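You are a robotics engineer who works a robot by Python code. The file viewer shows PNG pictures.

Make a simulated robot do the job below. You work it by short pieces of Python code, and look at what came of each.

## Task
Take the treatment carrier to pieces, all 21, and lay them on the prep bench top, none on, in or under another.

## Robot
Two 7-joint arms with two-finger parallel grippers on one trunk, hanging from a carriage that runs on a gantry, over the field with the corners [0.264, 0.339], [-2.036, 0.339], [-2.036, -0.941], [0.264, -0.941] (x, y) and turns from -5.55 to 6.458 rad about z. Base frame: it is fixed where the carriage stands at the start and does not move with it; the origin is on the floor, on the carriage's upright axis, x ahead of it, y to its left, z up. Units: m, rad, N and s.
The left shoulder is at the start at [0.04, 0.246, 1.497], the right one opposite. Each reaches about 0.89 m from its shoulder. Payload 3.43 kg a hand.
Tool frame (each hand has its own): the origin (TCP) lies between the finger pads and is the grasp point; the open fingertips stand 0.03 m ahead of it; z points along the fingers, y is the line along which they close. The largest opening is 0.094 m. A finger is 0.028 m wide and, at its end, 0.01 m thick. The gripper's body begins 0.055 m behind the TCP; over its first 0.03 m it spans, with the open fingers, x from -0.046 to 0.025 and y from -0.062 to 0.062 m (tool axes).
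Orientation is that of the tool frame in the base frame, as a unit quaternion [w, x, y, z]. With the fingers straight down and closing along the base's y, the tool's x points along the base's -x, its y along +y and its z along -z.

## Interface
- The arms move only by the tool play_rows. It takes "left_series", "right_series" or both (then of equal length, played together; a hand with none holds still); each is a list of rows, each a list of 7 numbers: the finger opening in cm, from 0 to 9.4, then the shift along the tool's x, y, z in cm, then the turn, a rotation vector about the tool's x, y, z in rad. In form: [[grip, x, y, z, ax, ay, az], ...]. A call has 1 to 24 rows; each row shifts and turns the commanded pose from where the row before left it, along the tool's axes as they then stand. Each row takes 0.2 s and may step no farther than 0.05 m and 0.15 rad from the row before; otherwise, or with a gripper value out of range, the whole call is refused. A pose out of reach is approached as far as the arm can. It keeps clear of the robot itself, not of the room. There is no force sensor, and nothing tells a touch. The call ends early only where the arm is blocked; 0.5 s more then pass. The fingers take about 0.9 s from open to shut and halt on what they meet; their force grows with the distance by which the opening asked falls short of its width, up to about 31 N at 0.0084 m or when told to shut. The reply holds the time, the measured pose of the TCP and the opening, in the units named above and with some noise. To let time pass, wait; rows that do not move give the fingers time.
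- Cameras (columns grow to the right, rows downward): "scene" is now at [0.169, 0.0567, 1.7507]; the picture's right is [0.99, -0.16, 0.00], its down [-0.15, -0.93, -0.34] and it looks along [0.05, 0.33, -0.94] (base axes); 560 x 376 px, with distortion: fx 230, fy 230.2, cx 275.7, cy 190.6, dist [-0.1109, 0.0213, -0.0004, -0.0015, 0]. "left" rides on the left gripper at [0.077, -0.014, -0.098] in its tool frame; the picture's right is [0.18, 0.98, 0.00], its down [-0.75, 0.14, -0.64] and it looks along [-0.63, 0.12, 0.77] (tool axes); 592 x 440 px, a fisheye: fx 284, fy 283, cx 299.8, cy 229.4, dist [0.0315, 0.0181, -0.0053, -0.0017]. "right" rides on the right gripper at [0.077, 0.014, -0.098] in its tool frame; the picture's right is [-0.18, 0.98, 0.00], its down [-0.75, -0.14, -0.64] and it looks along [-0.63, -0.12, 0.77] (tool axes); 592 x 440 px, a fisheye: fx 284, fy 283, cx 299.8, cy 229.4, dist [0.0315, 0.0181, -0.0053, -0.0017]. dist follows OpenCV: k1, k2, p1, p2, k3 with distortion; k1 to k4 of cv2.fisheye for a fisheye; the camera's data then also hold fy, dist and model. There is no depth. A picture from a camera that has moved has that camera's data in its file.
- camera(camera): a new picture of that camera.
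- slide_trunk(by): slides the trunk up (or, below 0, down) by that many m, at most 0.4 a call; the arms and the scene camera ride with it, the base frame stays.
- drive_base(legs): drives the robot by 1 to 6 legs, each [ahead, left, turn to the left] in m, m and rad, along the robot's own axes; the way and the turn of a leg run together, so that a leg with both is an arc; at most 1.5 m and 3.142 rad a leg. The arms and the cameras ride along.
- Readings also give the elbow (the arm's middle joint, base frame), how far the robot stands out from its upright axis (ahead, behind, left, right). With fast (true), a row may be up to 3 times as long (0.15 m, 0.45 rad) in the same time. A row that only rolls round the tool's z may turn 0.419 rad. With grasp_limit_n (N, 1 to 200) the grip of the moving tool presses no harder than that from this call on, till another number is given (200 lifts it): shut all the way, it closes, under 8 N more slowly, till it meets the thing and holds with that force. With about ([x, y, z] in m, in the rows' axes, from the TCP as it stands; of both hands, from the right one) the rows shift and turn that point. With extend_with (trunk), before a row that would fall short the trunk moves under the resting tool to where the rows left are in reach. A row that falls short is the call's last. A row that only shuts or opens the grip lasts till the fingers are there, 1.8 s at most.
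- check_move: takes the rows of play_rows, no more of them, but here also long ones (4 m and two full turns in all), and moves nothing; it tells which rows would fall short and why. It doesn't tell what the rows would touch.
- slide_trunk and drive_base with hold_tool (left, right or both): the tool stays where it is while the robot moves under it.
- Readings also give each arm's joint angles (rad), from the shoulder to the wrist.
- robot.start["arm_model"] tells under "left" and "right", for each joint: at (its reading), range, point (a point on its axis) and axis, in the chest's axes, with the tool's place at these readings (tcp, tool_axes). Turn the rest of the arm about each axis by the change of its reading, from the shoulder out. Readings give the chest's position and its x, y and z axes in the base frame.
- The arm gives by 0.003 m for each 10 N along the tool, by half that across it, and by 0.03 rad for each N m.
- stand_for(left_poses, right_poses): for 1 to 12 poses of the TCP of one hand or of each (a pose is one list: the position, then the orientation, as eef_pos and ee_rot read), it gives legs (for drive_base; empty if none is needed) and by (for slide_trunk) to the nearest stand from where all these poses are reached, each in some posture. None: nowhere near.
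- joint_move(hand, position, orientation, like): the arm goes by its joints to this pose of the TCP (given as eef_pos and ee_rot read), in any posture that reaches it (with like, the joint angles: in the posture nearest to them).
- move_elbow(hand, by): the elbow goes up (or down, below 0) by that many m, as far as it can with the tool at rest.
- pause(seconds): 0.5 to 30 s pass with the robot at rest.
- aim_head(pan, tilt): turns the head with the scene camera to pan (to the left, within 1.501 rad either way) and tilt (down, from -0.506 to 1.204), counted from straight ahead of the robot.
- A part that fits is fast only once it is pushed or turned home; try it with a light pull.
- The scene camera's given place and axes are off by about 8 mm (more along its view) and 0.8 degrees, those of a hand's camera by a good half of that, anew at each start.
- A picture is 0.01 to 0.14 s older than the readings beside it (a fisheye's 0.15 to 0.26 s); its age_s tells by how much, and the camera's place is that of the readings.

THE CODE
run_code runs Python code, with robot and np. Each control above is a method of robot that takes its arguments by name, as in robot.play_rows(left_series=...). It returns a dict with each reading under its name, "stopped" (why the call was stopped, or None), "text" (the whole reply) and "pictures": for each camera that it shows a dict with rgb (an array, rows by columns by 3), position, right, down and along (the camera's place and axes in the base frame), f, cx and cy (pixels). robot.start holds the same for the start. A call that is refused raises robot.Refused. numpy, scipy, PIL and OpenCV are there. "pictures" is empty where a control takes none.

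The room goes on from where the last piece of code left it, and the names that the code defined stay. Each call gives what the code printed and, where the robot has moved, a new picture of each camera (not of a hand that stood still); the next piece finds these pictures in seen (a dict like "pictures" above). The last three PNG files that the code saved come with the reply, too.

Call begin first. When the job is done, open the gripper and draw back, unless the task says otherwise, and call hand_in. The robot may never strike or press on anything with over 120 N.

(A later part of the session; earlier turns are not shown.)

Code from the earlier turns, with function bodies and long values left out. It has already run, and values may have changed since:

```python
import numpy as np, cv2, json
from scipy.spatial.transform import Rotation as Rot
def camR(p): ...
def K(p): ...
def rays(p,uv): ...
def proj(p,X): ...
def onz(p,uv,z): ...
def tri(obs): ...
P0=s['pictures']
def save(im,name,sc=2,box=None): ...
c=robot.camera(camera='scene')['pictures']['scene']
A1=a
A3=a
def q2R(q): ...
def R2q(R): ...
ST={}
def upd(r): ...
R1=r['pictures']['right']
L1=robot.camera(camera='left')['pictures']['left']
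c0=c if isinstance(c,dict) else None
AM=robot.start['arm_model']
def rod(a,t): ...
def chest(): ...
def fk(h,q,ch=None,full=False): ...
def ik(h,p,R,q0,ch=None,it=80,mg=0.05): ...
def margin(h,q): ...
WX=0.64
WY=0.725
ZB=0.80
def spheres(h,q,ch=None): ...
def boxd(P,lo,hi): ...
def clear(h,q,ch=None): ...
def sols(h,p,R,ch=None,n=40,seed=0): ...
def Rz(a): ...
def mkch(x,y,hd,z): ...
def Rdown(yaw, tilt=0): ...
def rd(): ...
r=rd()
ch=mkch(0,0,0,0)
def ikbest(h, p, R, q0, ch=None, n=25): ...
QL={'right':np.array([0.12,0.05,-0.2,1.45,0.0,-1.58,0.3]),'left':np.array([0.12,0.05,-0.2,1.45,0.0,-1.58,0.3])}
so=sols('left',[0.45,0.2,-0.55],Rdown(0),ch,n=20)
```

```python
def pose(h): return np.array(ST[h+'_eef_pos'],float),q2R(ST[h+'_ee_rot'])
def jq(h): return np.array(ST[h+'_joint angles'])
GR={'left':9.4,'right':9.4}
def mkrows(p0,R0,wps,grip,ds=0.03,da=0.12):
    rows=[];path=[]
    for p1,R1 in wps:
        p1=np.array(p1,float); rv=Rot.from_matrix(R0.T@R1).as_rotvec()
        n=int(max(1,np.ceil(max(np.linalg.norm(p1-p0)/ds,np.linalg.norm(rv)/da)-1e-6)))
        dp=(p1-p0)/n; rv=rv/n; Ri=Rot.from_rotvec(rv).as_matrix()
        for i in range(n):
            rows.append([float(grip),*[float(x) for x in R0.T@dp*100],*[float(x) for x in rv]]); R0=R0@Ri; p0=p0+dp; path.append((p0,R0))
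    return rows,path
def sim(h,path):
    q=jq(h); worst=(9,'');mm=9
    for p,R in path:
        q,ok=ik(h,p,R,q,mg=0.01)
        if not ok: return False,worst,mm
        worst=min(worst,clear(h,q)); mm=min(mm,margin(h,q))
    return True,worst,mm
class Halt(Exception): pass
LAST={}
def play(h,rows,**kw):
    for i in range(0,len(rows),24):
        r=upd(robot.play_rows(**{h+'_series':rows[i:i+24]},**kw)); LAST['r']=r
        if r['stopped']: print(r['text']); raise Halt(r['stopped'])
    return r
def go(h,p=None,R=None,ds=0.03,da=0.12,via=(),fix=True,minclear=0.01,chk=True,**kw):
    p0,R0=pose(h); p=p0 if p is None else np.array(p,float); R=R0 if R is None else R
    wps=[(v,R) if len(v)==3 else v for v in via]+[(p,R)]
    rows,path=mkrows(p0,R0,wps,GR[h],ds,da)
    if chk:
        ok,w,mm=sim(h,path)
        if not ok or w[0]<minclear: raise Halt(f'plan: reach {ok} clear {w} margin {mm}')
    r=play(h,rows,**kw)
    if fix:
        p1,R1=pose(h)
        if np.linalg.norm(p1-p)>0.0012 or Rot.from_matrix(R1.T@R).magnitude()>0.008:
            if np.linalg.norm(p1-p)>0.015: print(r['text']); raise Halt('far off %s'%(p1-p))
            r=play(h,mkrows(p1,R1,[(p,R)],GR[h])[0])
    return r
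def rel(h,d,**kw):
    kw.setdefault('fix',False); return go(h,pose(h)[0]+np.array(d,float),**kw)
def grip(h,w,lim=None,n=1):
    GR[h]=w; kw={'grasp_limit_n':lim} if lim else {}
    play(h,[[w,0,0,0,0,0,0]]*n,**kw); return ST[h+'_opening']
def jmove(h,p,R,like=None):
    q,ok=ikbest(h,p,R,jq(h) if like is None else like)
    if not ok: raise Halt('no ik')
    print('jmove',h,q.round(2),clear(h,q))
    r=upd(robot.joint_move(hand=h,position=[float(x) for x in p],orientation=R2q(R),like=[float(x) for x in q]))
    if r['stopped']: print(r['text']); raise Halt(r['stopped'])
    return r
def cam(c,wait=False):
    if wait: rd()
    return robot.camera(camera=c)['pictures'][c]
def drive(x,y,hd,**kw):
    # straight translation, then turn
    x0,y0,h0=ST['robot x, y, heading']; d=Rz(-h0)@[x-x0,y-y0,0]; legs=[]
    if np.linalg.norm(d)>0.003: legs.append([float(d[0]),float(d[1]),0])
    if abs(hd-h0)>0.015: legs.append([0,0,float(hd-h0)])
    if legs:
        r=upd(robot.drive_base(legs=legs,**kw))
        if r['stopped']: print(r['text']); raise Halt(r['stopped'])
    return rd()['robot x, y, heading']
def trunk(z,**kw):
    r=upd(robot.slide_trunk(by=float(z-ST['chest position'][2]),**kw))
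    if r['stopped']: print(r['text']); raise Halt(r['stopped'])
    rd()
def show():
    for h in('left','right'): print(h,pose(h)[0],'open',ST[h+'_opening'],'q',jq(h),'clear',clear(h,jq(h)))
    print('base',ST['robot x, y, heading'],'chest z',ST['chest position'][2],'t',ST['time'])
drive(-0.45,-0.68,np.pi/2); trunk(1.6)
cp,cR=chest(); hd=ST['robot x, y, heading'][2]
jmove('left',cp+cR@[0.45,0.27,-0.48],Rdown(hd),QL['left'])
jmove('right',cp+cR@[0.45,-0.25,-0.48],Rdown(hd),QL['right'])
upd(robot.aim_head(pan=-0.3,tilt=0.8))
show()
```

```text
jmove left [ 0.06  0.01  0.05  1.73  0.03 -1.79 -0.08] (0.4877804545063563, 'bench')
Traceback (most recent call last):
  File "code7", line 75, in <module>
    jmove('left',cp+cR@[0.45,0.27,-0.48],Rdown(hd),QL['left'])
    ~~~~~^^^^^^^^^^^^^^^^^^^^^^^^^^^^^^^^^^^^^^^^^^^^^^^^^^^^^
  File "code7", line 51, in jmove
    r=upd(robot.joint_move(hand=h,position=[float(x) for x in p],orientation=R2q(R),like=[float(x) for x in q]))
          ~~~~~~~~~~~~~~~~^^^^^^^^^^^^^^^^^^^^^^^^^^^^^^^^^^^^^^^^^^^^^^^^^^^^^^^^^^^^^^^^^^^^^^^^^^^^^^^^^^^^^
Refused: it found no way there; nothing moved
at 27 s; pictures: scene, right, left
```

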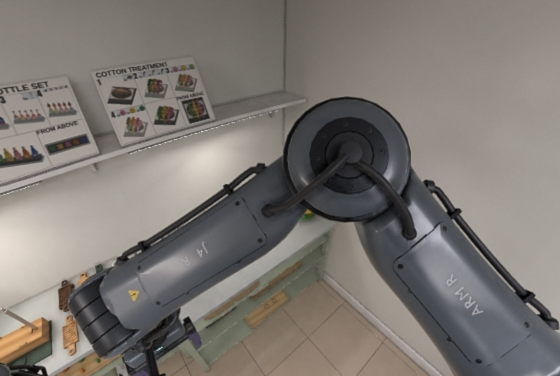

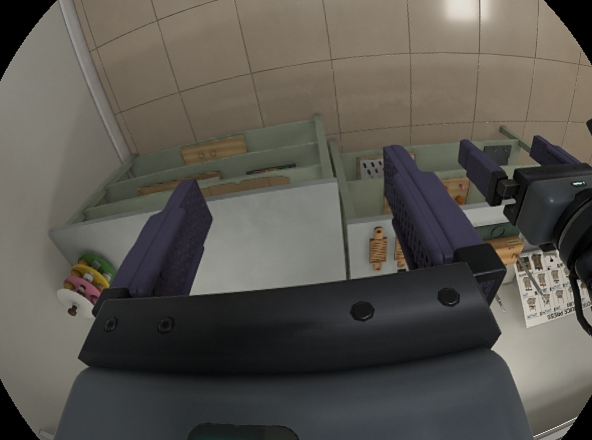

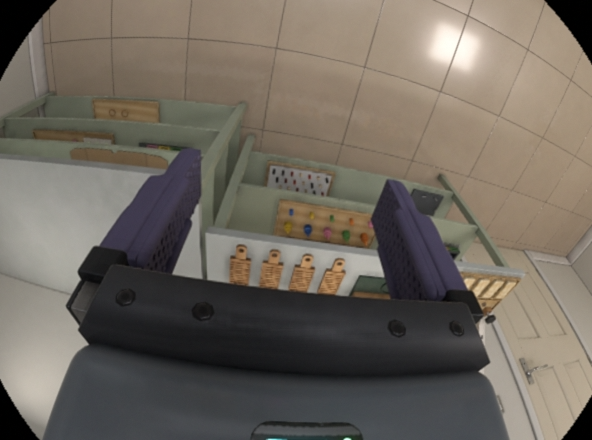

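```python
rd(); cp,cR=chest()
for h,pt in(('left',[0.45,0.27,-0.48]),('right',[0.45,-0.25,-0.48])):
    q1,ok=ikbest(h,cp+cR@pt,Rdown(hd),QL[h]); q0=jq(h)
    for u in np.linspace(0,1,9):
        q=q0*(1-u)+q1*u; t,R,pts,_=fk(h,q,mkch(0,0,0,0),True); print(h,round(u,2),t.round(2),R[:,2].round(2),'el',pts[3].round(2),'wr',pts[4].round(2),clear(h,q))
```

```text
left 0.0 [ 0.53  0.25 -0.36] [ 0.  0. -1.] el [ 0.32  0.43 -0.05] wr [ 0.54  0.25 -0.09] (0.5483278917552493, 'bench')
left 0.12 [ 0.57  0.15 -0.36] [ 0.22 -0.17 -0.96] el [ 0.32  0.41 -0.1 ] wr [ 0.53  0.21 -0.11] (0.5255527460407793, 'bench')
left 0.25 [ 0.6   0.07 -0.34] [ 0.42 -0.31 -0.86] el [ 0.32  0.39 -0.14] wr [ 0.51  0.18 -0.12] (0.5294335365468946, 'bench')
left 0.38 [ 0.62  0.03 -0.32] [ 0.58 -0.35 -0.74] el [ 0.3   0.36 -0.19] wr [ 0.5   0.17 -0.14] (0.5433820198197817, 'bench')
left 0.5 [ 0.64  0.04 -0.3 ] [ 0.69 -0.28 -0.67] el [ 0.27  0.34 -0.23] wr [ 0.49  0.17 -0.16] (0.5421183305541138, 'bench')
left 0.62 [ 0.64  0.08 -0.31] [ 0.7  -0.13 -0.7 ] el [ 0.24  0.32 -0.27] wr [ 0.47  0.18 -0.19] (0.5389979858340288, 'bench')
left 0.75 [ 0.62  0.15 -0.35] [ 0.58  0.01 -0.81] el [ 0.19  0.29 -0.3 ] wr [ 0.45  0.2  -0.22] (0.5240862721313394, 'bench')
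left 0.88 [ 0.55  0.22 -0.42] [ 0.33  0.08 -0.94] el [ 0.14  0.27 -0.32] wr [ 0.42  0.23 -0.26] (0.4932548111432994, 'bench')
left 1.0 [ 0.45  0.27 -0.48] [ 0. -0. -1.] el [ 0.09  0.25 -0.34] wr [ 0.37  0.26 -0.31] (0.4877804545063563, 'bench')
right 0.0 [ 0.46  0.02 -0.21] [-0. -0. -1.] el [ 0.32 -0.21  0.18] wr [0.42 0.01 0.04] (0.6708875665746414, 'shelf')
right 0.12 [ 0.4   0.16 -0.23] [-0.03  0.39 -0.92] el [ 0.36 -0.21  0.11] wr [0.39 0.05 0.01] (0.7005554729480383, 'bench')
right 0.25 [ 0.36  0.27 -0.18] [-0.02  0.75 -0.66] el [ 0.38 -0.21  0.03] wr [0.37 0.07 0.  ] (0.7333996399174678, 'shelf')
right 0.38 [ 0.39  0.32 -0.09] [ 0.14  0.93 -0.33] el [ 0.37 -0.21 -0.05] wr [ 0.37  0.07 -0.  ] (0.729616703885908, 'shelf')
right 0.5 [ 0.48  0.28 -0.03] [ 0.45  0.88 -0.13] el [ 0.35 -0.22 -0.13] wr [ 0.4   0.04 -0.01] (0.6797631100401609, 'shelf')
right 0.62 [ 0.58  0.18 -0.06] [ 0.75  0.64 -0.2 ] el [ 0.31 -0.22 -0.2 ] wr [ 0.43 -0.01 -0.05] (0.5902760441956755, 'shelf')
right 0.75 [ 0.64  0.03 -0.18] [ 0.8   0.31 -0.51] el [ 0.25 -0.23 -0.27] wr [ 0.45 -0.08 -0.12] (0.5502536094444148, 'shelf')
right 0.88 [ 0.6  -0.12 -0.34] [ 0.52  0.06 -0.85] el [ 0.18 -0.24 -0.31] wr [ 0.43 -0.16 -0.21] (0.5436765513058502, 'bench')
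right 1.0 [ 0.45 -0.25 -0.48] [ 0.  0. -1.] el [ 0.09 -0.25 -0.34] wr [ 0.37 -0.25 -0.31] (0.4831201827228987, 'bench')
at 27 s; pictures: scene
```

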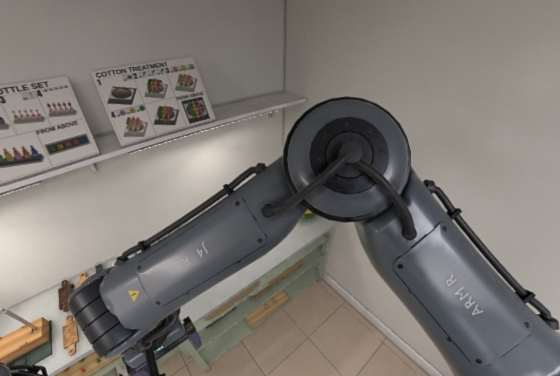

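```python
def jto(h,q):
    t,R=fk(h,q)
    r=upd(robot.joint_move(hand=h,position=[float(x) for x in t],orientation=R2q(R),like=[float(x) for x in q]))
    if r['stopped']: print(r['text']); raise Halt(r['stopped'])
    print(h,(jq(h)-q).round(2))
for h,pt,off in(('left',[0.45,0.27,-0.48],0.45),('right',[0.45,-0.25,-0.48],0.7)):
    q1,ok=ikbest(h,cp+cR@pt,Rdown(hd),QL[h]); q0=jq(h)
    for u in (0.2,0.4,0.6,0.8,1):
        q=q0*(1-u)+q1*u; q[1]+=off*np.sin(np.pi*u)
        t,R,pts,_=fk(h,q,mkch(0,0,0,0),True); print(h,u,t.round(2),'el',pts[3].round(2),clear(h,q))
        jto(h,q)
upd(robot.aim_head(pan=-0.3,tilt=0.8))
show()
```

```text
left 0.2 [ 0.6   0.27 -0.36] el [ 0.27  0.47 -0.1 ] (0.5244246526661573, 'bench')
left [-0.01 -0.    0.01  0.   -0.   -0.01  0.  ]
left 0.4 [ 0.65  0.32 -0.33] el [ 0.24  0.48 -0.15] (0.5264559587031677, 'bench')
left [ 0.01  0.01 -0.01  0.   -0.    0.01  0.02]
left 0.6 [ 0.65  0.33 -0.32] el [ 0.21  0.45 -0.21] (0.521081750988368, 'bench')
left [-0.02 -0.01  0.03  0.01  0.02 -0.01 -0.04]
left 0.8 [ 0.6   0.32 -0.37] el [ 0.17  0.37 -0.29] (0.4980857555811258, 'bench')
left [ 0.   -0.    0.01  0.   -0.02 -0.    0.02]
left 1 [ 0.45  0.27 -0.48] el [ 0.09  0.25 -0.34] (0.488736324343615, 'bench')
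Traceback (most recent call last):
  File "code9", line 12, in <module>
    jto(h,q)
    ~~~^^^^^
  File "code9", line 4, in jto
    r=upd(robot.joint_move(hand=h,position=[float(x) for x in t],orientation=R2q(R),like=[float(x) for x in q]))
          ~~~~~~~~~~~~~~~~^^^^^^^^^^^^^^^^^^^^^^^^^^^^^^^^^^^^^^^^^^^^^^^^^^^^^^^^^^^^^^^^^^^^^^^^^^^^^^^^^^^^^
Refused: it found no way there; nothing moved
at 33 s; pictures: scene, left
```

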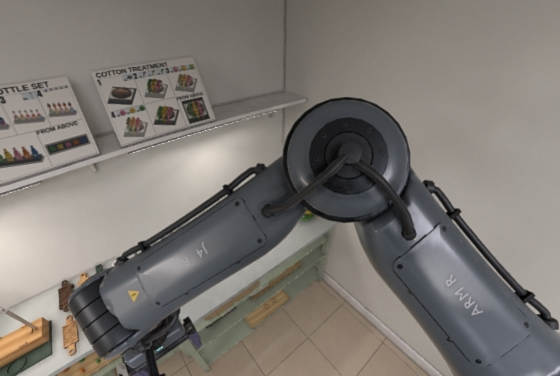

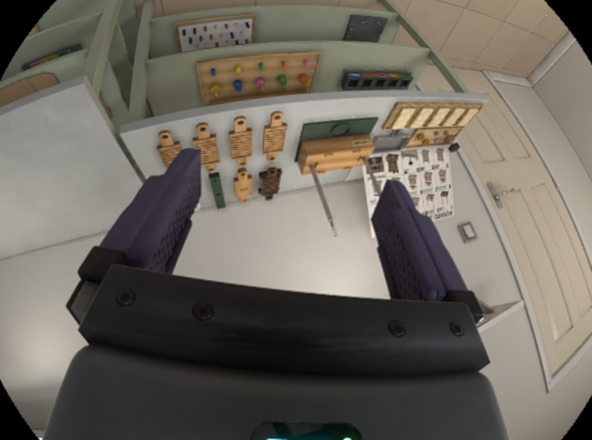

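```python
def chkmv(h,wps):
    p0,R0=pose(h); rows,_=mkrows(p0,R0,wps,GR[h],0.5,1.0)
    return robot.check_move(**{h+'_series':rows})['text']
rd(); show()
for pt in([0.45,0.27,-0.48],[0.5,0.3,-0.58],[0.45,0.3,-0.66],[0.6,0.3,-0.45]):
    for yaw in(0,1.5,-1.5):
        print(pt,yaw,chkmv('left',[(cp+cR@pt,Rdown(hd+yaw))]))
```

```text
left [-0.7759 -0.0909  1.2274] open 0.0939 q [ 0.323  0.407 -0.265  1.677 -0.29  -1.459  0.422] clear (0.4993485626881684, 'bench')
right [-0.4717 -0.2199  1.3875] open 0.094 q [ 2.204 -0.024 -2.222  1.681 -0.845  0.562 -3.009] clear (0.6704992160451365, 'shelf')
base [-0.4463, -0.6834, 1.583] chest z 1.6015 t 33.1
[0.45, 0.27, -0.48] 0 every row is in reach
[0.45, 0.27, -0.48] 1.5 every row is in reach
[0.45, 0.27, -0.48] -1.5 every row is in reach
[0.5, 0.3, -0.58] 0 every row is in reach
[0.5, 0.3, -0.58] 1.5 every row is in reach
[0.5, 0.3, -0.58] -1.5 every row is in reach
[0.45, 0.3, -0.66] 0 every row is in reach
[0.45, 0.3, -0.66] 1.5 every row is in reach
[0.45, 0.3, -0.66] -1.5 every row is in reach
[0.6, 0.3, -0.45] 0 every row is in reach
[0.6, 0.3, -0.45] 1.5 every row is in reach
[0.6, 0.3, -0.45] -1.5 every row is in reach
at 33 s; pictures: scene
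```

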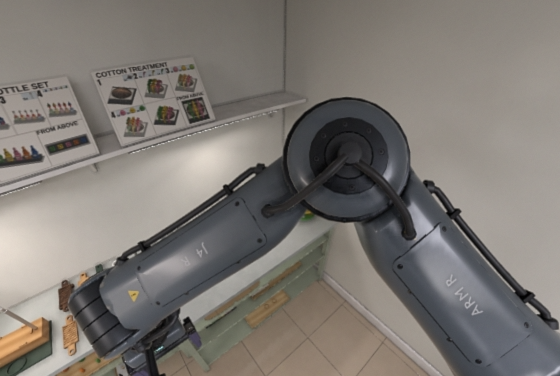

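```python
go('left',cp+cR@[0.5,0.32,-0.52],Rdown(hd)); show()
h='right'
q1,ok=ikbest(h,cp+cR@[0.45,-0.25,-0.48],Rdown(hd),QL[h]); q0=jq(h)
for u in (0.2,0.4,0.6,0.8):
    q=q0*(1-u)+q1*u; q[1]+=0.7*np.sin(np.pi*u)
    t,R,pts,_=fk(h,q,mkch(0,0,0,0),True); print(h,u,t.round(2),'el',pts[3].round(2),clear(h,q))
    jto(h,q)
go('right',cp+cR@[0.5,-0.28,-0.52],Rdown(hd))
upd(robot.aim_head(pan=-0.3,tilt=0.8))
show()
```

```text
left [-0.7709 -0.1878  1.0766] open 0.0939 q [ 0.223  0.03   0.237  1.403 -0.407 -1.632  0.168] clear (0.4247838141546162, 'bench')
right [-0.4717 -0.22    1.3875] open 0.094 q [ 2.204 -0.024 -2.222  1.681 -0.845  0.562 -3.009] clear (0.6706070862149428, 'shelf')
base [-0.4463, -0.6834, 1.583] chest z 1.6015 t 36.6
right 0.2 [ 0.54  0.08 -0.17] el [ 0.36 -0.35  0.06] (0.5881731033808739, 'shelf')
right [ 0.   -0.    0.    0.   -0.   -0.    0.01]
right 0.4 [ 0.66 -0.03 -0.13] el [ 0.32 -0.43 -0.06] (0.5091857728295254, 'shelf')
right [ 0.01  0.   -0.01  0.    0.   -0.    0.01]
right 0.6 [ 0.71 -0.16 -0.16] el [ 0.28 -0.44 -0.16] (0.5003127354303207, 'shelf')
right [ 0.13  0.06 -0.18  0.    0.    0.02  0.15]
right 0.8 [ 0.66 -0.25 -0.28] el [ 0.21 -0.37 -0.27] (0.5178153099404271, 'shelf')
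right [ 0.    0.01 -0.01 -0.   -0.02  0.    0.03]
left [-0.7721 -0.1883  1.0766] open 0.0939 q [ 0.227  0.03   0.241  1.403 -0.417 -1.634  0.176] clear (0.42383909210037274, 'bench')
right [-0.1723 -0.1797  1.0792] open 0.094 q [ 0.202  0.021  0.024  1.442  0.213 -1.642 -0.237] clear (0.4203677404487368, 'bench')
base [-0.4463, -0.6834, 1.583] chest z 1.6 t 48.4
at 48 s; pictures: scene, right, left
```

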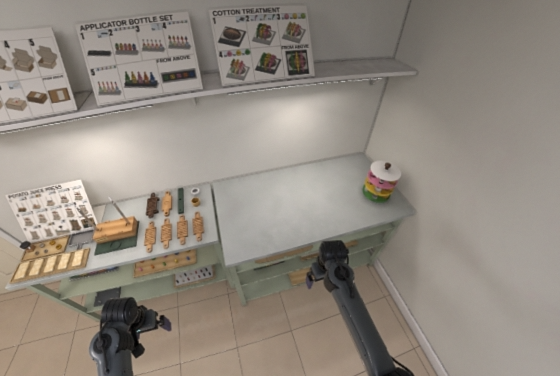

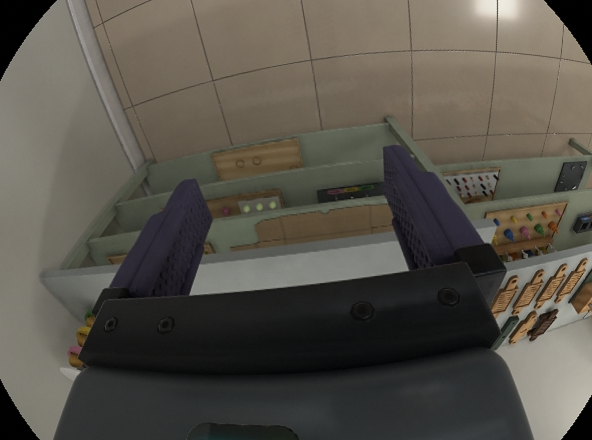

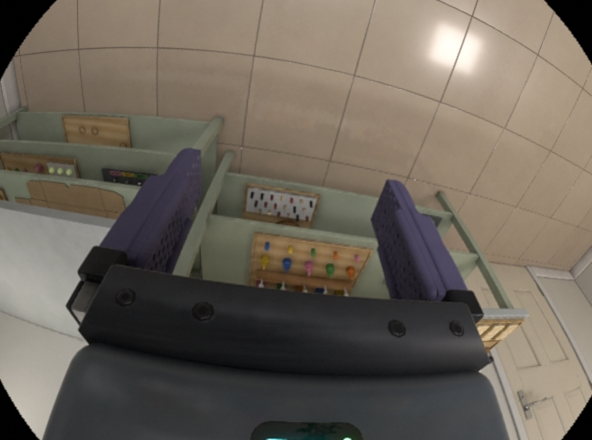

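```python
CAMT={'right':np.array([0.077,0.014,-0.098]),'left':np.array([0.077,-0.014,-0.098])}
def look(h,target,dist,yaw,elev,off=0.3):
    # camera under the hand; the line of sight lies 'off' rad from tool z (toward -x), and 'elev' below the horizon
    R=Rdown(yaw,np.pi/2-elev-off)
    d=R@[-np.sin(off),0,np.cos(off)]
    return np.array(target)-d*dist-R@CAMT[h],R
drive(0.15,-0.55,np.pi/2)
trunk(1.45)
C=np.array([0.482,0.325,0.92])
p,R=look('right',C,0.33,np.pi/2-0.2,0.25,0.42); print(p,R[:,2])
go('right',p,R); show()
V=[cam('right',True)]; save(V[0],'a.png',3,(120,0,480,300))
```

```text
[0.457  0.131  1.0011] [ 0.1557  0.7682 -0.621 ]
left [-0.1798 -0.0495  0.9294] open 0.0939 q [ 0.229  0.031  0.244  1.398 -0.435 -1.63   0.19 ] clear (0.22211238741740044, 'bench')
right [0.4574 0.1286 1.0013] open 0.094 q [ 0.297 -0.061  0.154  1.326  0.176 -0.698 -0.14 ] clear (0.11437184868505543, 'wx')
base [0.1428, -0.5441, 1.581] chest z 1.4519 t 59.0
at 60 s; pictures: scene, right, left, a.png
```

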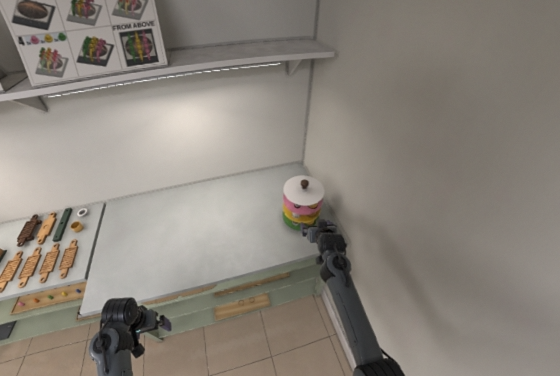

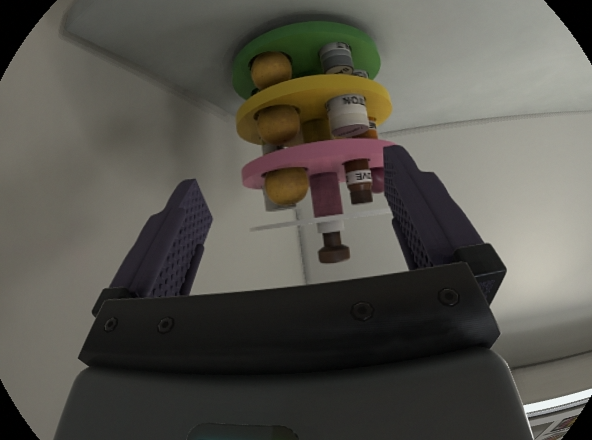

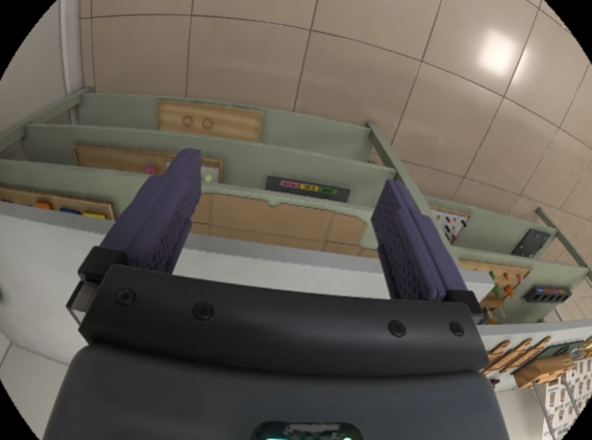

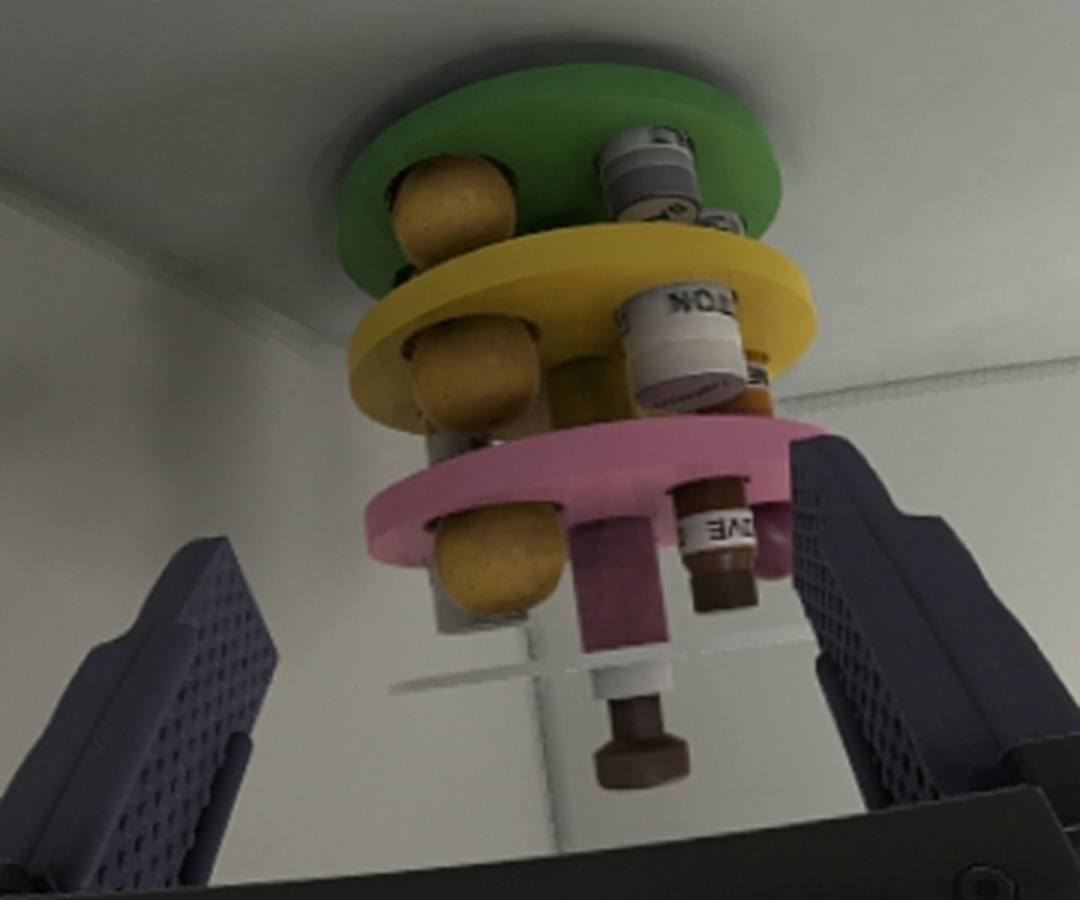

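```python
def camn(c,n=3):
    rd(); ps=[cam(c) for i in range(n)]; p=dict(ps[0])
    p['rgb']=np.mean([x['rgb'].astype(float) for x in ps],0).round().astype(np.uint8)
    for k in('position','right','down','along'): p[k]=np.mean([x[k] for x in ps],0)
    return p
def rect(p,target,half=0.13,N=900,up=(0,0,1),gain=None,H=None):
    # virtual upright pinhole camera at the same place
    H=H or N
    d=np.array(target,float)-p['position']; D=np.linalg.norm(d); d/=D
    r_=np.cross(d,up); r_/=np.linalg.norm(r_); dn=np.cross(d,r_); f=N/2/half*D
    u,v=np.meshgrid(np.arange(N)-N/2,np.arange(H)-H/2)
    X=p['position']+d+u.reshape(-1,1)/f*r_+v.reshape(-1,1)/f*dn
    m=proj(p,X).reshape(H,N,2).astype(np.float32)
    im=cv2.remap(p['rgb'],m[...,0],m[...,1],cv2.INTER_CUBIC)
    if gain is None: gain=min(2.2,235/max(1,np.percentile(im,99.5)))
    im=np.clip(im*float(gain),0,255).astype(np.uint8)
    return dict(rgb=im,position=p['position'],right=r_,down=dn,along=d,f=f,fy=f,cx=N/2,cy=H/2,dist=np.zeros(5),model='radial')
drive(0.12,-0.42,np.pi/2)
p,R=look('right',C,0.29,np.pi/2-0.1,0.1,0.5); print(p)
go('right',p,R); V.append(camn('right')); W1=rect(V[-1],C,0.15); save(W1,'a.png',1)
p,R=look('right',C,0.29,np.pi/4,0.1,0.5); print(p)
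go('right',p,R,via=[look('right',C,0.31,1.15,0.1,0.5)]); V.append(camn('right')); W2=rect(V[-1],C,0.15); save(W2,'b.png',1)
show()
```

```text
[0.4795 0.1602 0.9572]
[0.3758 0.199  0.9572]
left [-0.2011  0.0723  0.9287] open 0.0939 q [ 0.229  0.031  0.244  1.398 -0.435 -1.63   0.19 ] clear (0.1753086537660908, 'bench')
right [0.3755 0.2002 0.957 ] open 0.094 q [ 0.393 -0.119 -0.354  0.979  1.042 -0.548  0.216] clear (0.1163398830334487, 'bench')
base [0.1248, -0.4221, 1.583] chest z 1.4516 t 72.4
at 72 s; pictures: scene, right, left, a.png, b.png
```

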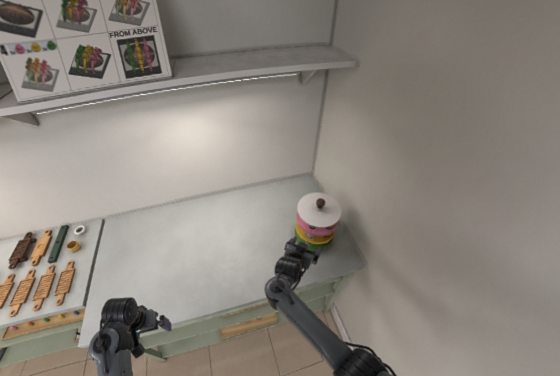

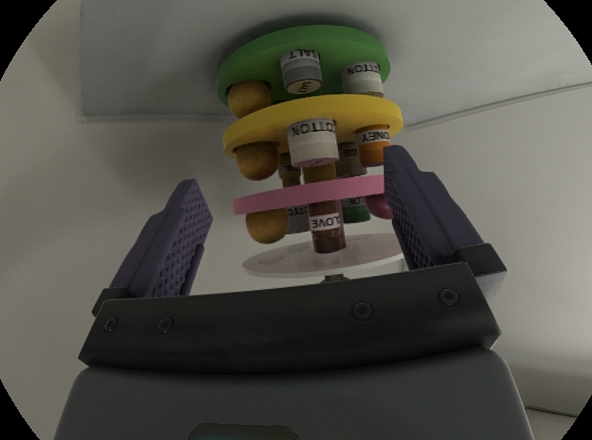

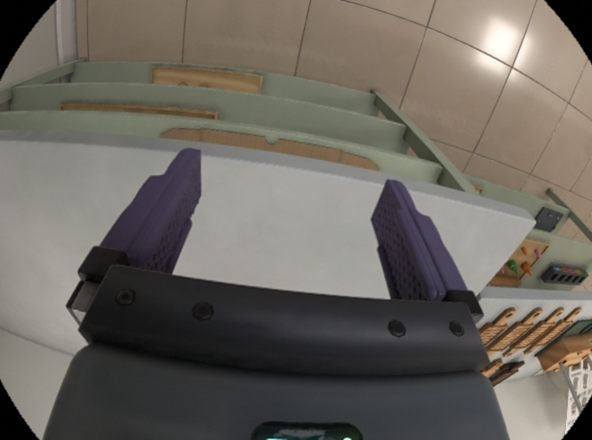

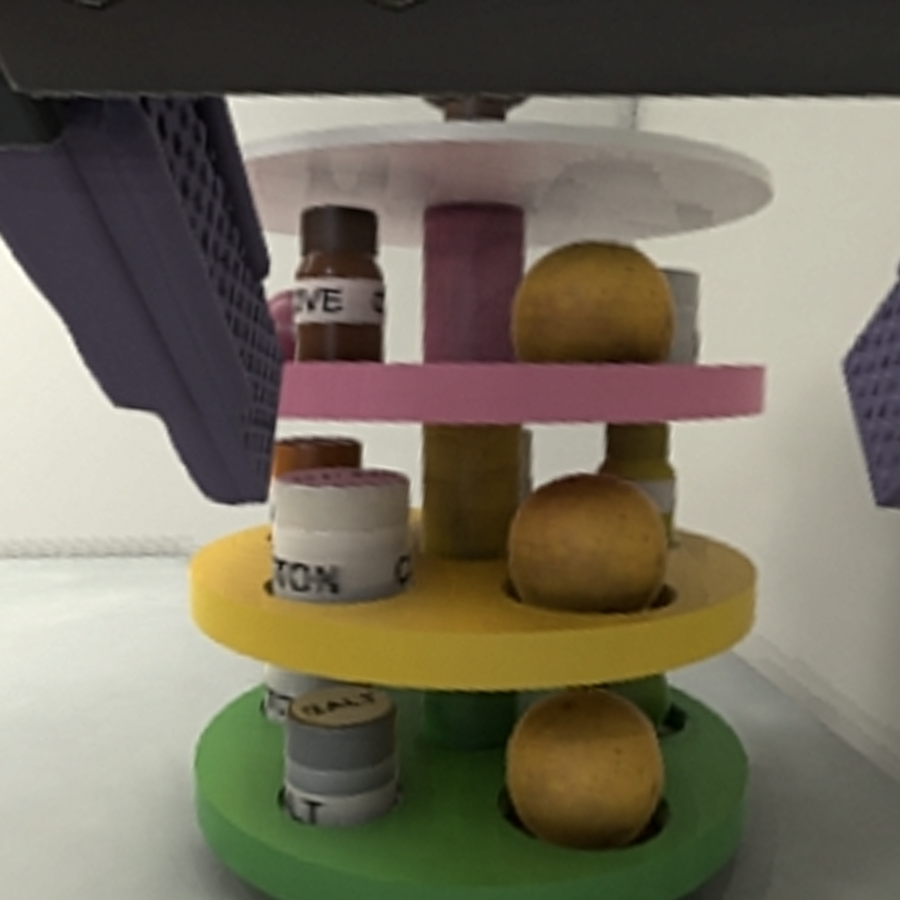

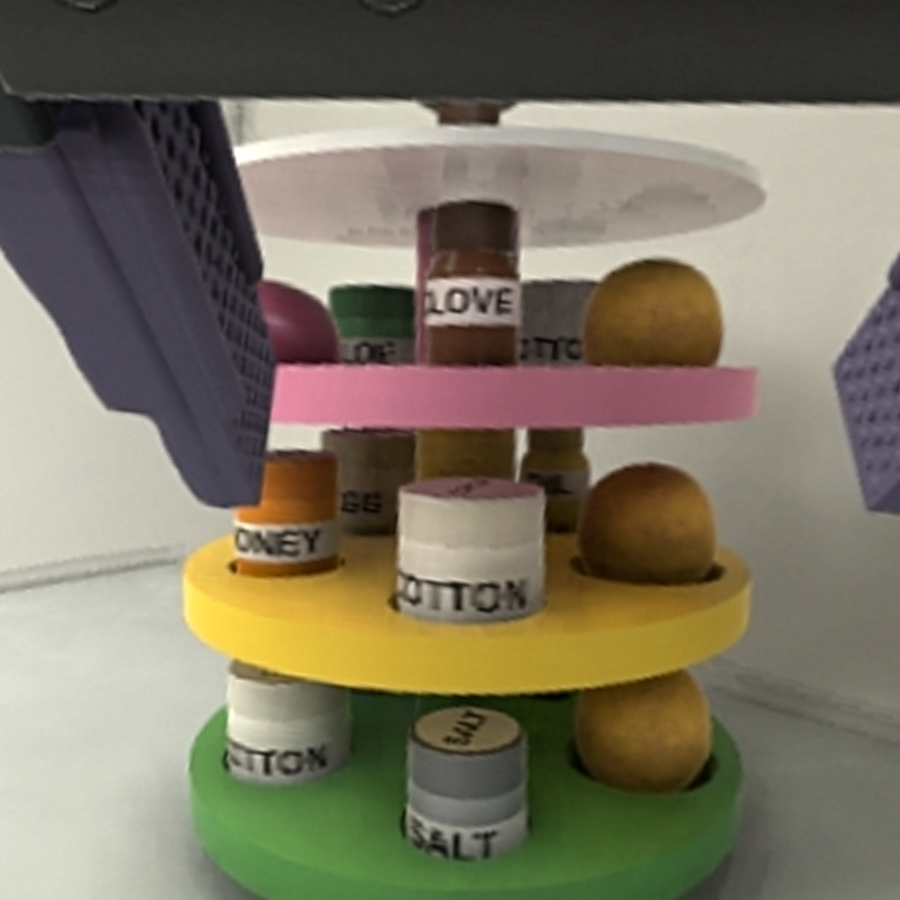

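```python
go('right',*look('right',C,0.34,1.2,0.1,0.45))
trunk(1.40)
T=np.array([0.482,0.325,0.815])
p,R=look('right',T,0.31,np.pi/2-0.1,0.06,0.38); print(p,p+R@CAMT['right'])
go('right',p,R,minclear=-0.0); V.append(camn('right')); W3=rect(V[-1],T+[0,0,0.03],0.13,H=600); save(W3,'a.png',1)
go('right',p+[0,-0.02,0.12],R)
trunk(1.52)
T=np.array([0.482,0.325,1.04])
p,R=look('right',T,0.25,np.pi/2-0.1,0.2,0.55); print(p,p+R@CAMT['right'])
go('right',p,R); V.append(camn('right',5)); W4=rect(V[-1],T,0.06,H=700); save(W4,'b.png',1)
show()
```

```text
[0.4772 0.1366 0.8615] [0.4511 0.0171 0.8336]
[0.4839 0.2034 1.0792] [0.4575 0.0812 1.0897]
left [-0.2008  0.0734  0.9947] open 0.0939 q [ 0.229  0.03   0.244  1.401 -0.426 -1.634  0.183] clear (0.2416338230362001, 'bench')
right [0.484  0.2054 1.0788] open 0.094 q [ 0.19   0.452 -0.136  1.501 -0.284 -0.794  0.663] clear (0.059703460179934276, 'wx')
base [0.1248, -0.4221, 1.583] chest z 1.5173 t 85.1
at 85 s; pictures: scene, right, left, a.png, b.png
```

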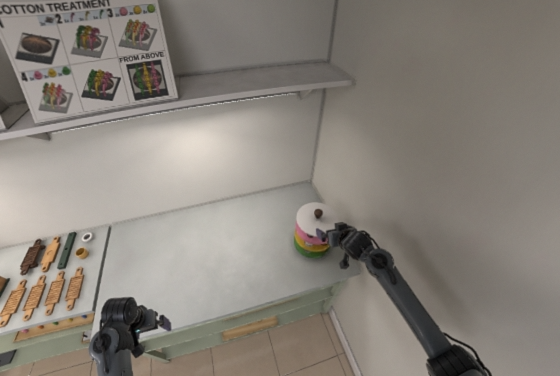

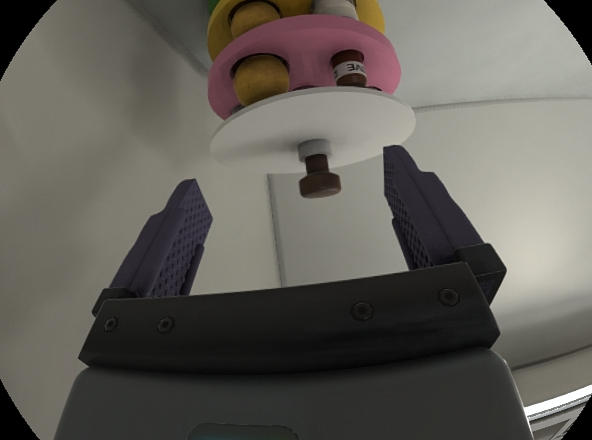

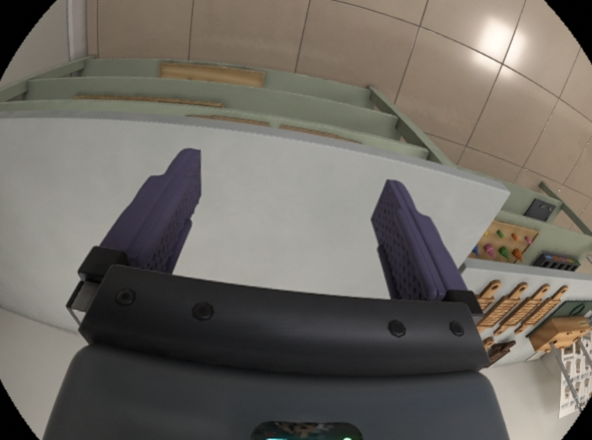

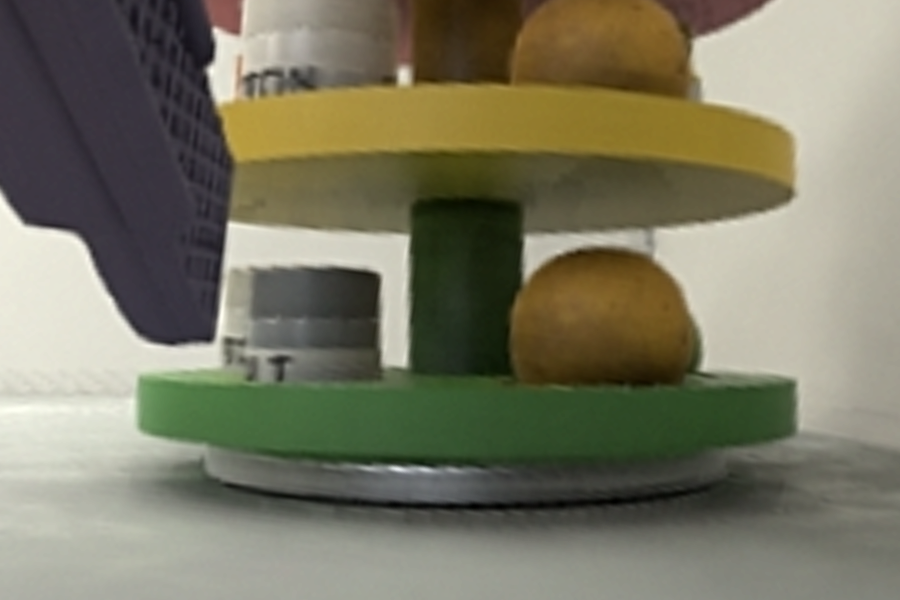

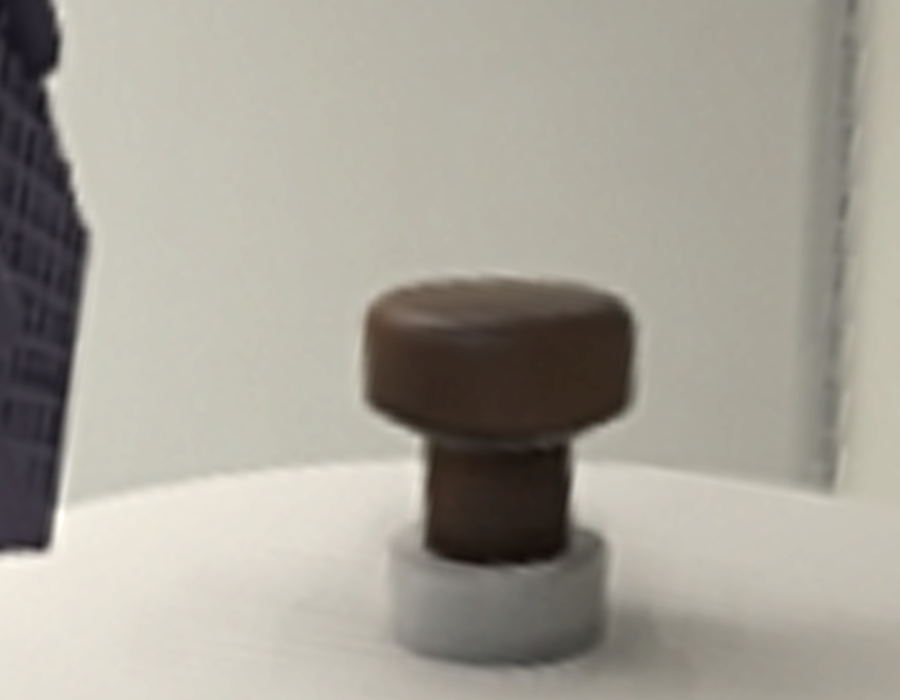

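```python
go('right',[0.40,0.02,1.12],Rdown(np.pi/2,0.4))
trunk(1.62)
drive(0.10,-0.19,np.pi/2)
show()
AX=np.array([0.484,0.325,0])
TV=[]
for yaw,z,back,tilt in[(np.pi/2,1.17,0.06,0.25),(0.7,1.17,0.05,0.1),(0.0,1.16,0.03,0.0),(np.pi/2,1.13,0.0,0.0),(2.4,1.16,0.0,0.0),(3.1,1.15,0.02,0.0)]:
    p=AX+[0,0,z]-back*np.array([np.cos(yaw),np.sin(yaw),0])
    go('right',p,Rdown(yaw,tilt)); TV.append(camn('right')); print(yaw,jq('right'),clear('right',jq('right')))
save(np.vstack([np.hstack([x['rgb'] for x in TV[:3]]),np.hstack([x['rgb'] for x in TV[3:]])]),'a.png',1)
```

```text
left [-0.224   0.3103  1.0965] open 0.0939 q [ 0.229  0.031  0.243  1.398 -0.431 -1.63   0.187] clear (0.24542146941834297, 'shelf')
right [0.3776 0.2557 1.2222] open 0.094 q [-0.119 -0.101  0.173  2.117 -0.091 -1.592 -0.101] clear (0.18248365854217116, 'wx')
base [0.0979, -0.1873, 1.581] chest z 1.6209 t 93.2
1.5707963267948966 [ 0.059 -0.11   0.494  1.85  -0.136 -1.627 -0.365] (0.07505999599394356, 'wx')
0.7 [ 0.126  0.134  0.066  1.705  0.288 -1.777  0.517] (0.12904351916188675, 'wx')
0.0 [ 0.29   0.143  0.04   1.471  0.55  -1.805  0.962] (0.13613851024500018, 'wx')
1.5707963267948966 [ 0.288  0.079  0.33   1.4   -0.168 -1.696 -0.169] (0.07449037543218953, 'wx')
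2.4 [ 0.335  0.037  0.461  1.442 -0.543 -1.794 -0.74 ] (0.06199852312074253, 'wx')
3.1 [ 0.386  0.058  0.565  1.342 -0.846 -1.772 -1.229] (0.024336927569210937, 'wx')
at 112 s; pictures: scene, right, left, a.png
```

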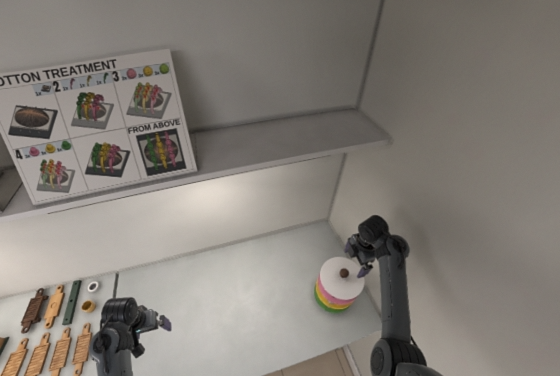

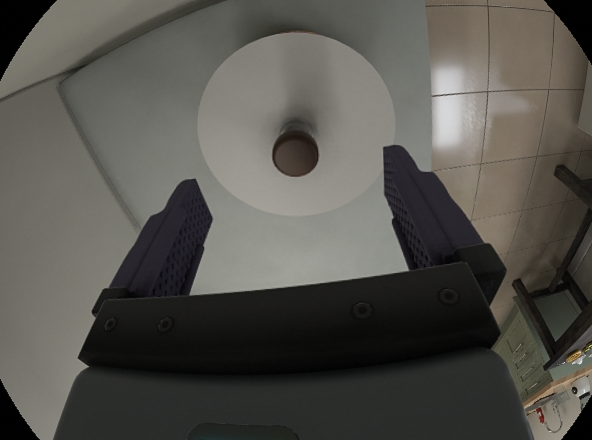

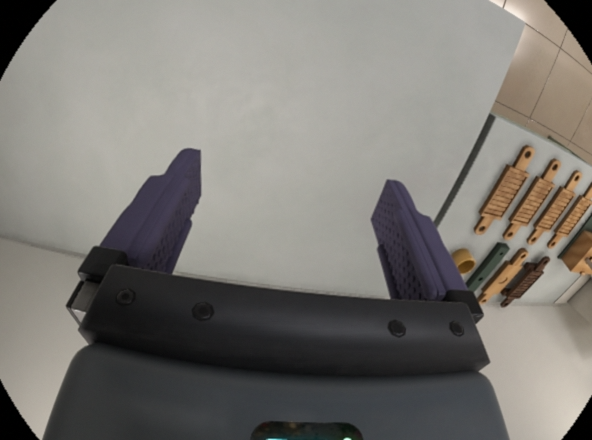

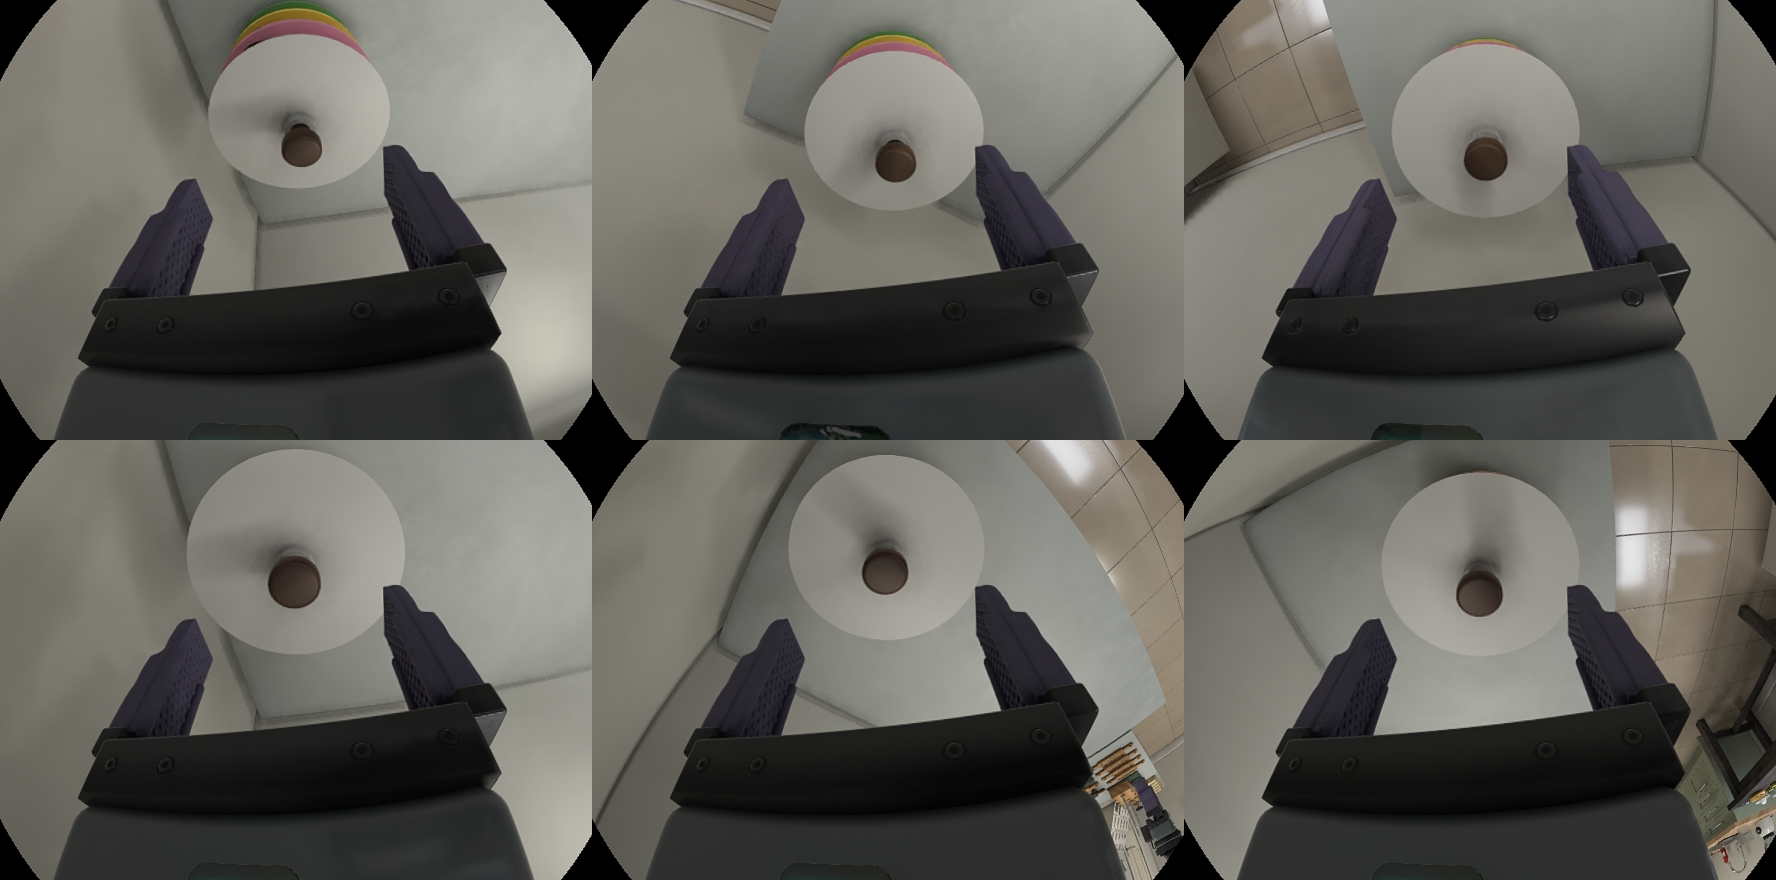

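```python
go('right',AX+[-0.05,-0.06,1.17],Rdown(np.pi/2,0.1))
from scipy.ndimage import map_coordinates, gaussian_filter
def corr(p,x):
    q=dict(p); R=camR(p); R2=R@Rot.from_rotvec(x[:3]).as_matrix()
    q['position']=p['position']+R@x[3:6]; q['right'],q['down'],q['along']=R2.T; return q
def circ(c,r,z,a): return np.stack([c[0]+r*np.cos(a),c[1]+r*np.sin(a),np.full(len(a),z)],1)
# mask of the gripper in the right picture
GM={'right':np.zeros((440,592),np.uint8)}
cv2.fillPoly(GM['right'],[np.array([(0,440),(70,350),(90,285),(145,210),(175,175),(200,173),(218,218),(200,290),(400,265),(378,190),(378,140),(410,140),(440,168),(512,250),(510,350),(592,440)])],1)
def edges(p,X,Xn,w,thr=3,mask=None):
    if '_g' not in p: p['_g']=np.stack([gaussian_filter(p['rgb'][...,k].astype(float),0.7) for k in range(3)])
    u=proj(p,X); t=proj(p,Xn)-u; t/=np.linalg.norm(t,axis=1)[:,None]; n=np.c_[t[:,1],-t[:,0]]
    s_=np.arange(-w,w+0.01,0.25); P=u[:,None]+n[:,None]*s_[None,:,None]
    I=np.stack([map_coordinates(p['_g'][k],[P[...,1],P[...,0]],order=1,mode='nearest') for k in range(3)],-1)
    g=np.linalg.norm(I[:,4:]-I[:,:-4],axis=2); k=g.argmax(1); e=u+n*s_[k+2][:,None]
    ok=(g.max(1)>thr)&(k>0)&(k<g.shape[1]-1)&(e[:,0]>3)&(e[:,0]<588)&(e[:,1]>3)&(e[:,1]<436)
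    if mask is not None: ok&=mask[np.clip(e[:,1],0,439).astype(int),np.clip(e[:,0],0,591).astype(int)]==0
    return e,n,ok
def draw(p,curves,name=None,sc=1):
    im=cv2.resize(p['rgb'],None,fx=sc,fy=sc,interpolation=cv2.INTER_CUBIC)
    for X in curves:
        for u in proj(p,X): 
            if np.all(np.abs(u)<5000): cv2.circle(im,(int(round((u[0]+.5)*sc-.5)),int(round((u[1]+.5)*sc-.5))),1,(0,255,255),-1)
    if name: save(im,name,1)
    return im
# first guesses from the rectified views
def hit_cyl(p,uv,c,r):
    d=rays(p,uv)[0]; o=p['position'][:2]-c[:2]; a=d[:2]@d[:2]; b=2*o@d[:2]; cc=o@o-r*r
    t=(-b-np.sqrt(max(0,b*b-4*a*cc)))/2/a; return p['position']+t*d
print(tri([(TV[0],(301,147)),(TV[1],(303,162)),(TV[2],(302,159)),(TV[3],(294,143)),(TV[4],(293,133)),(TV[5],(295,154))]))
for nm,W,uv in[('pink t',W1,(480,363)),('pink b',W1,(480,421)),('yel t',W1,(480,632)),('yel b',W1,(480,689)),('gr t',W1,(480,868)),('lid t',W1,(480,120)),('gr b',W3,(470,462)),('gr t',W3,(470,386))]:
    print(nm,hit_cyl(W,uv,AX,0.091))
print('base',hit_cyl(W3,(470,503),AX,0.073))
```

```text
(array([0.4864, 0.326 , 1.0369]), [2.478650245196117, 4.217293524283291, 6.006005434816439, 3.356841282840573, 5.9030193744567985, 7.295368570106208])
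pink t [0.4802 0.2341 0.9485]
pink b [0.4802 0.2341 0.9353]
yel t [0.4804 0.2341 0.8859]
yel b [0.4804 0.2341 0.8722]
gr t [0.4806 0.2341 0.8279]
lid t [0.48   0.2341 1.002 ]
gr b [0.4766 0.2343 0.8086]
gr t [0.4766 0.2343 0.824 ]
base [0.4788 0.2522 0.7976]
at 116 s; pictures: scene, right
```

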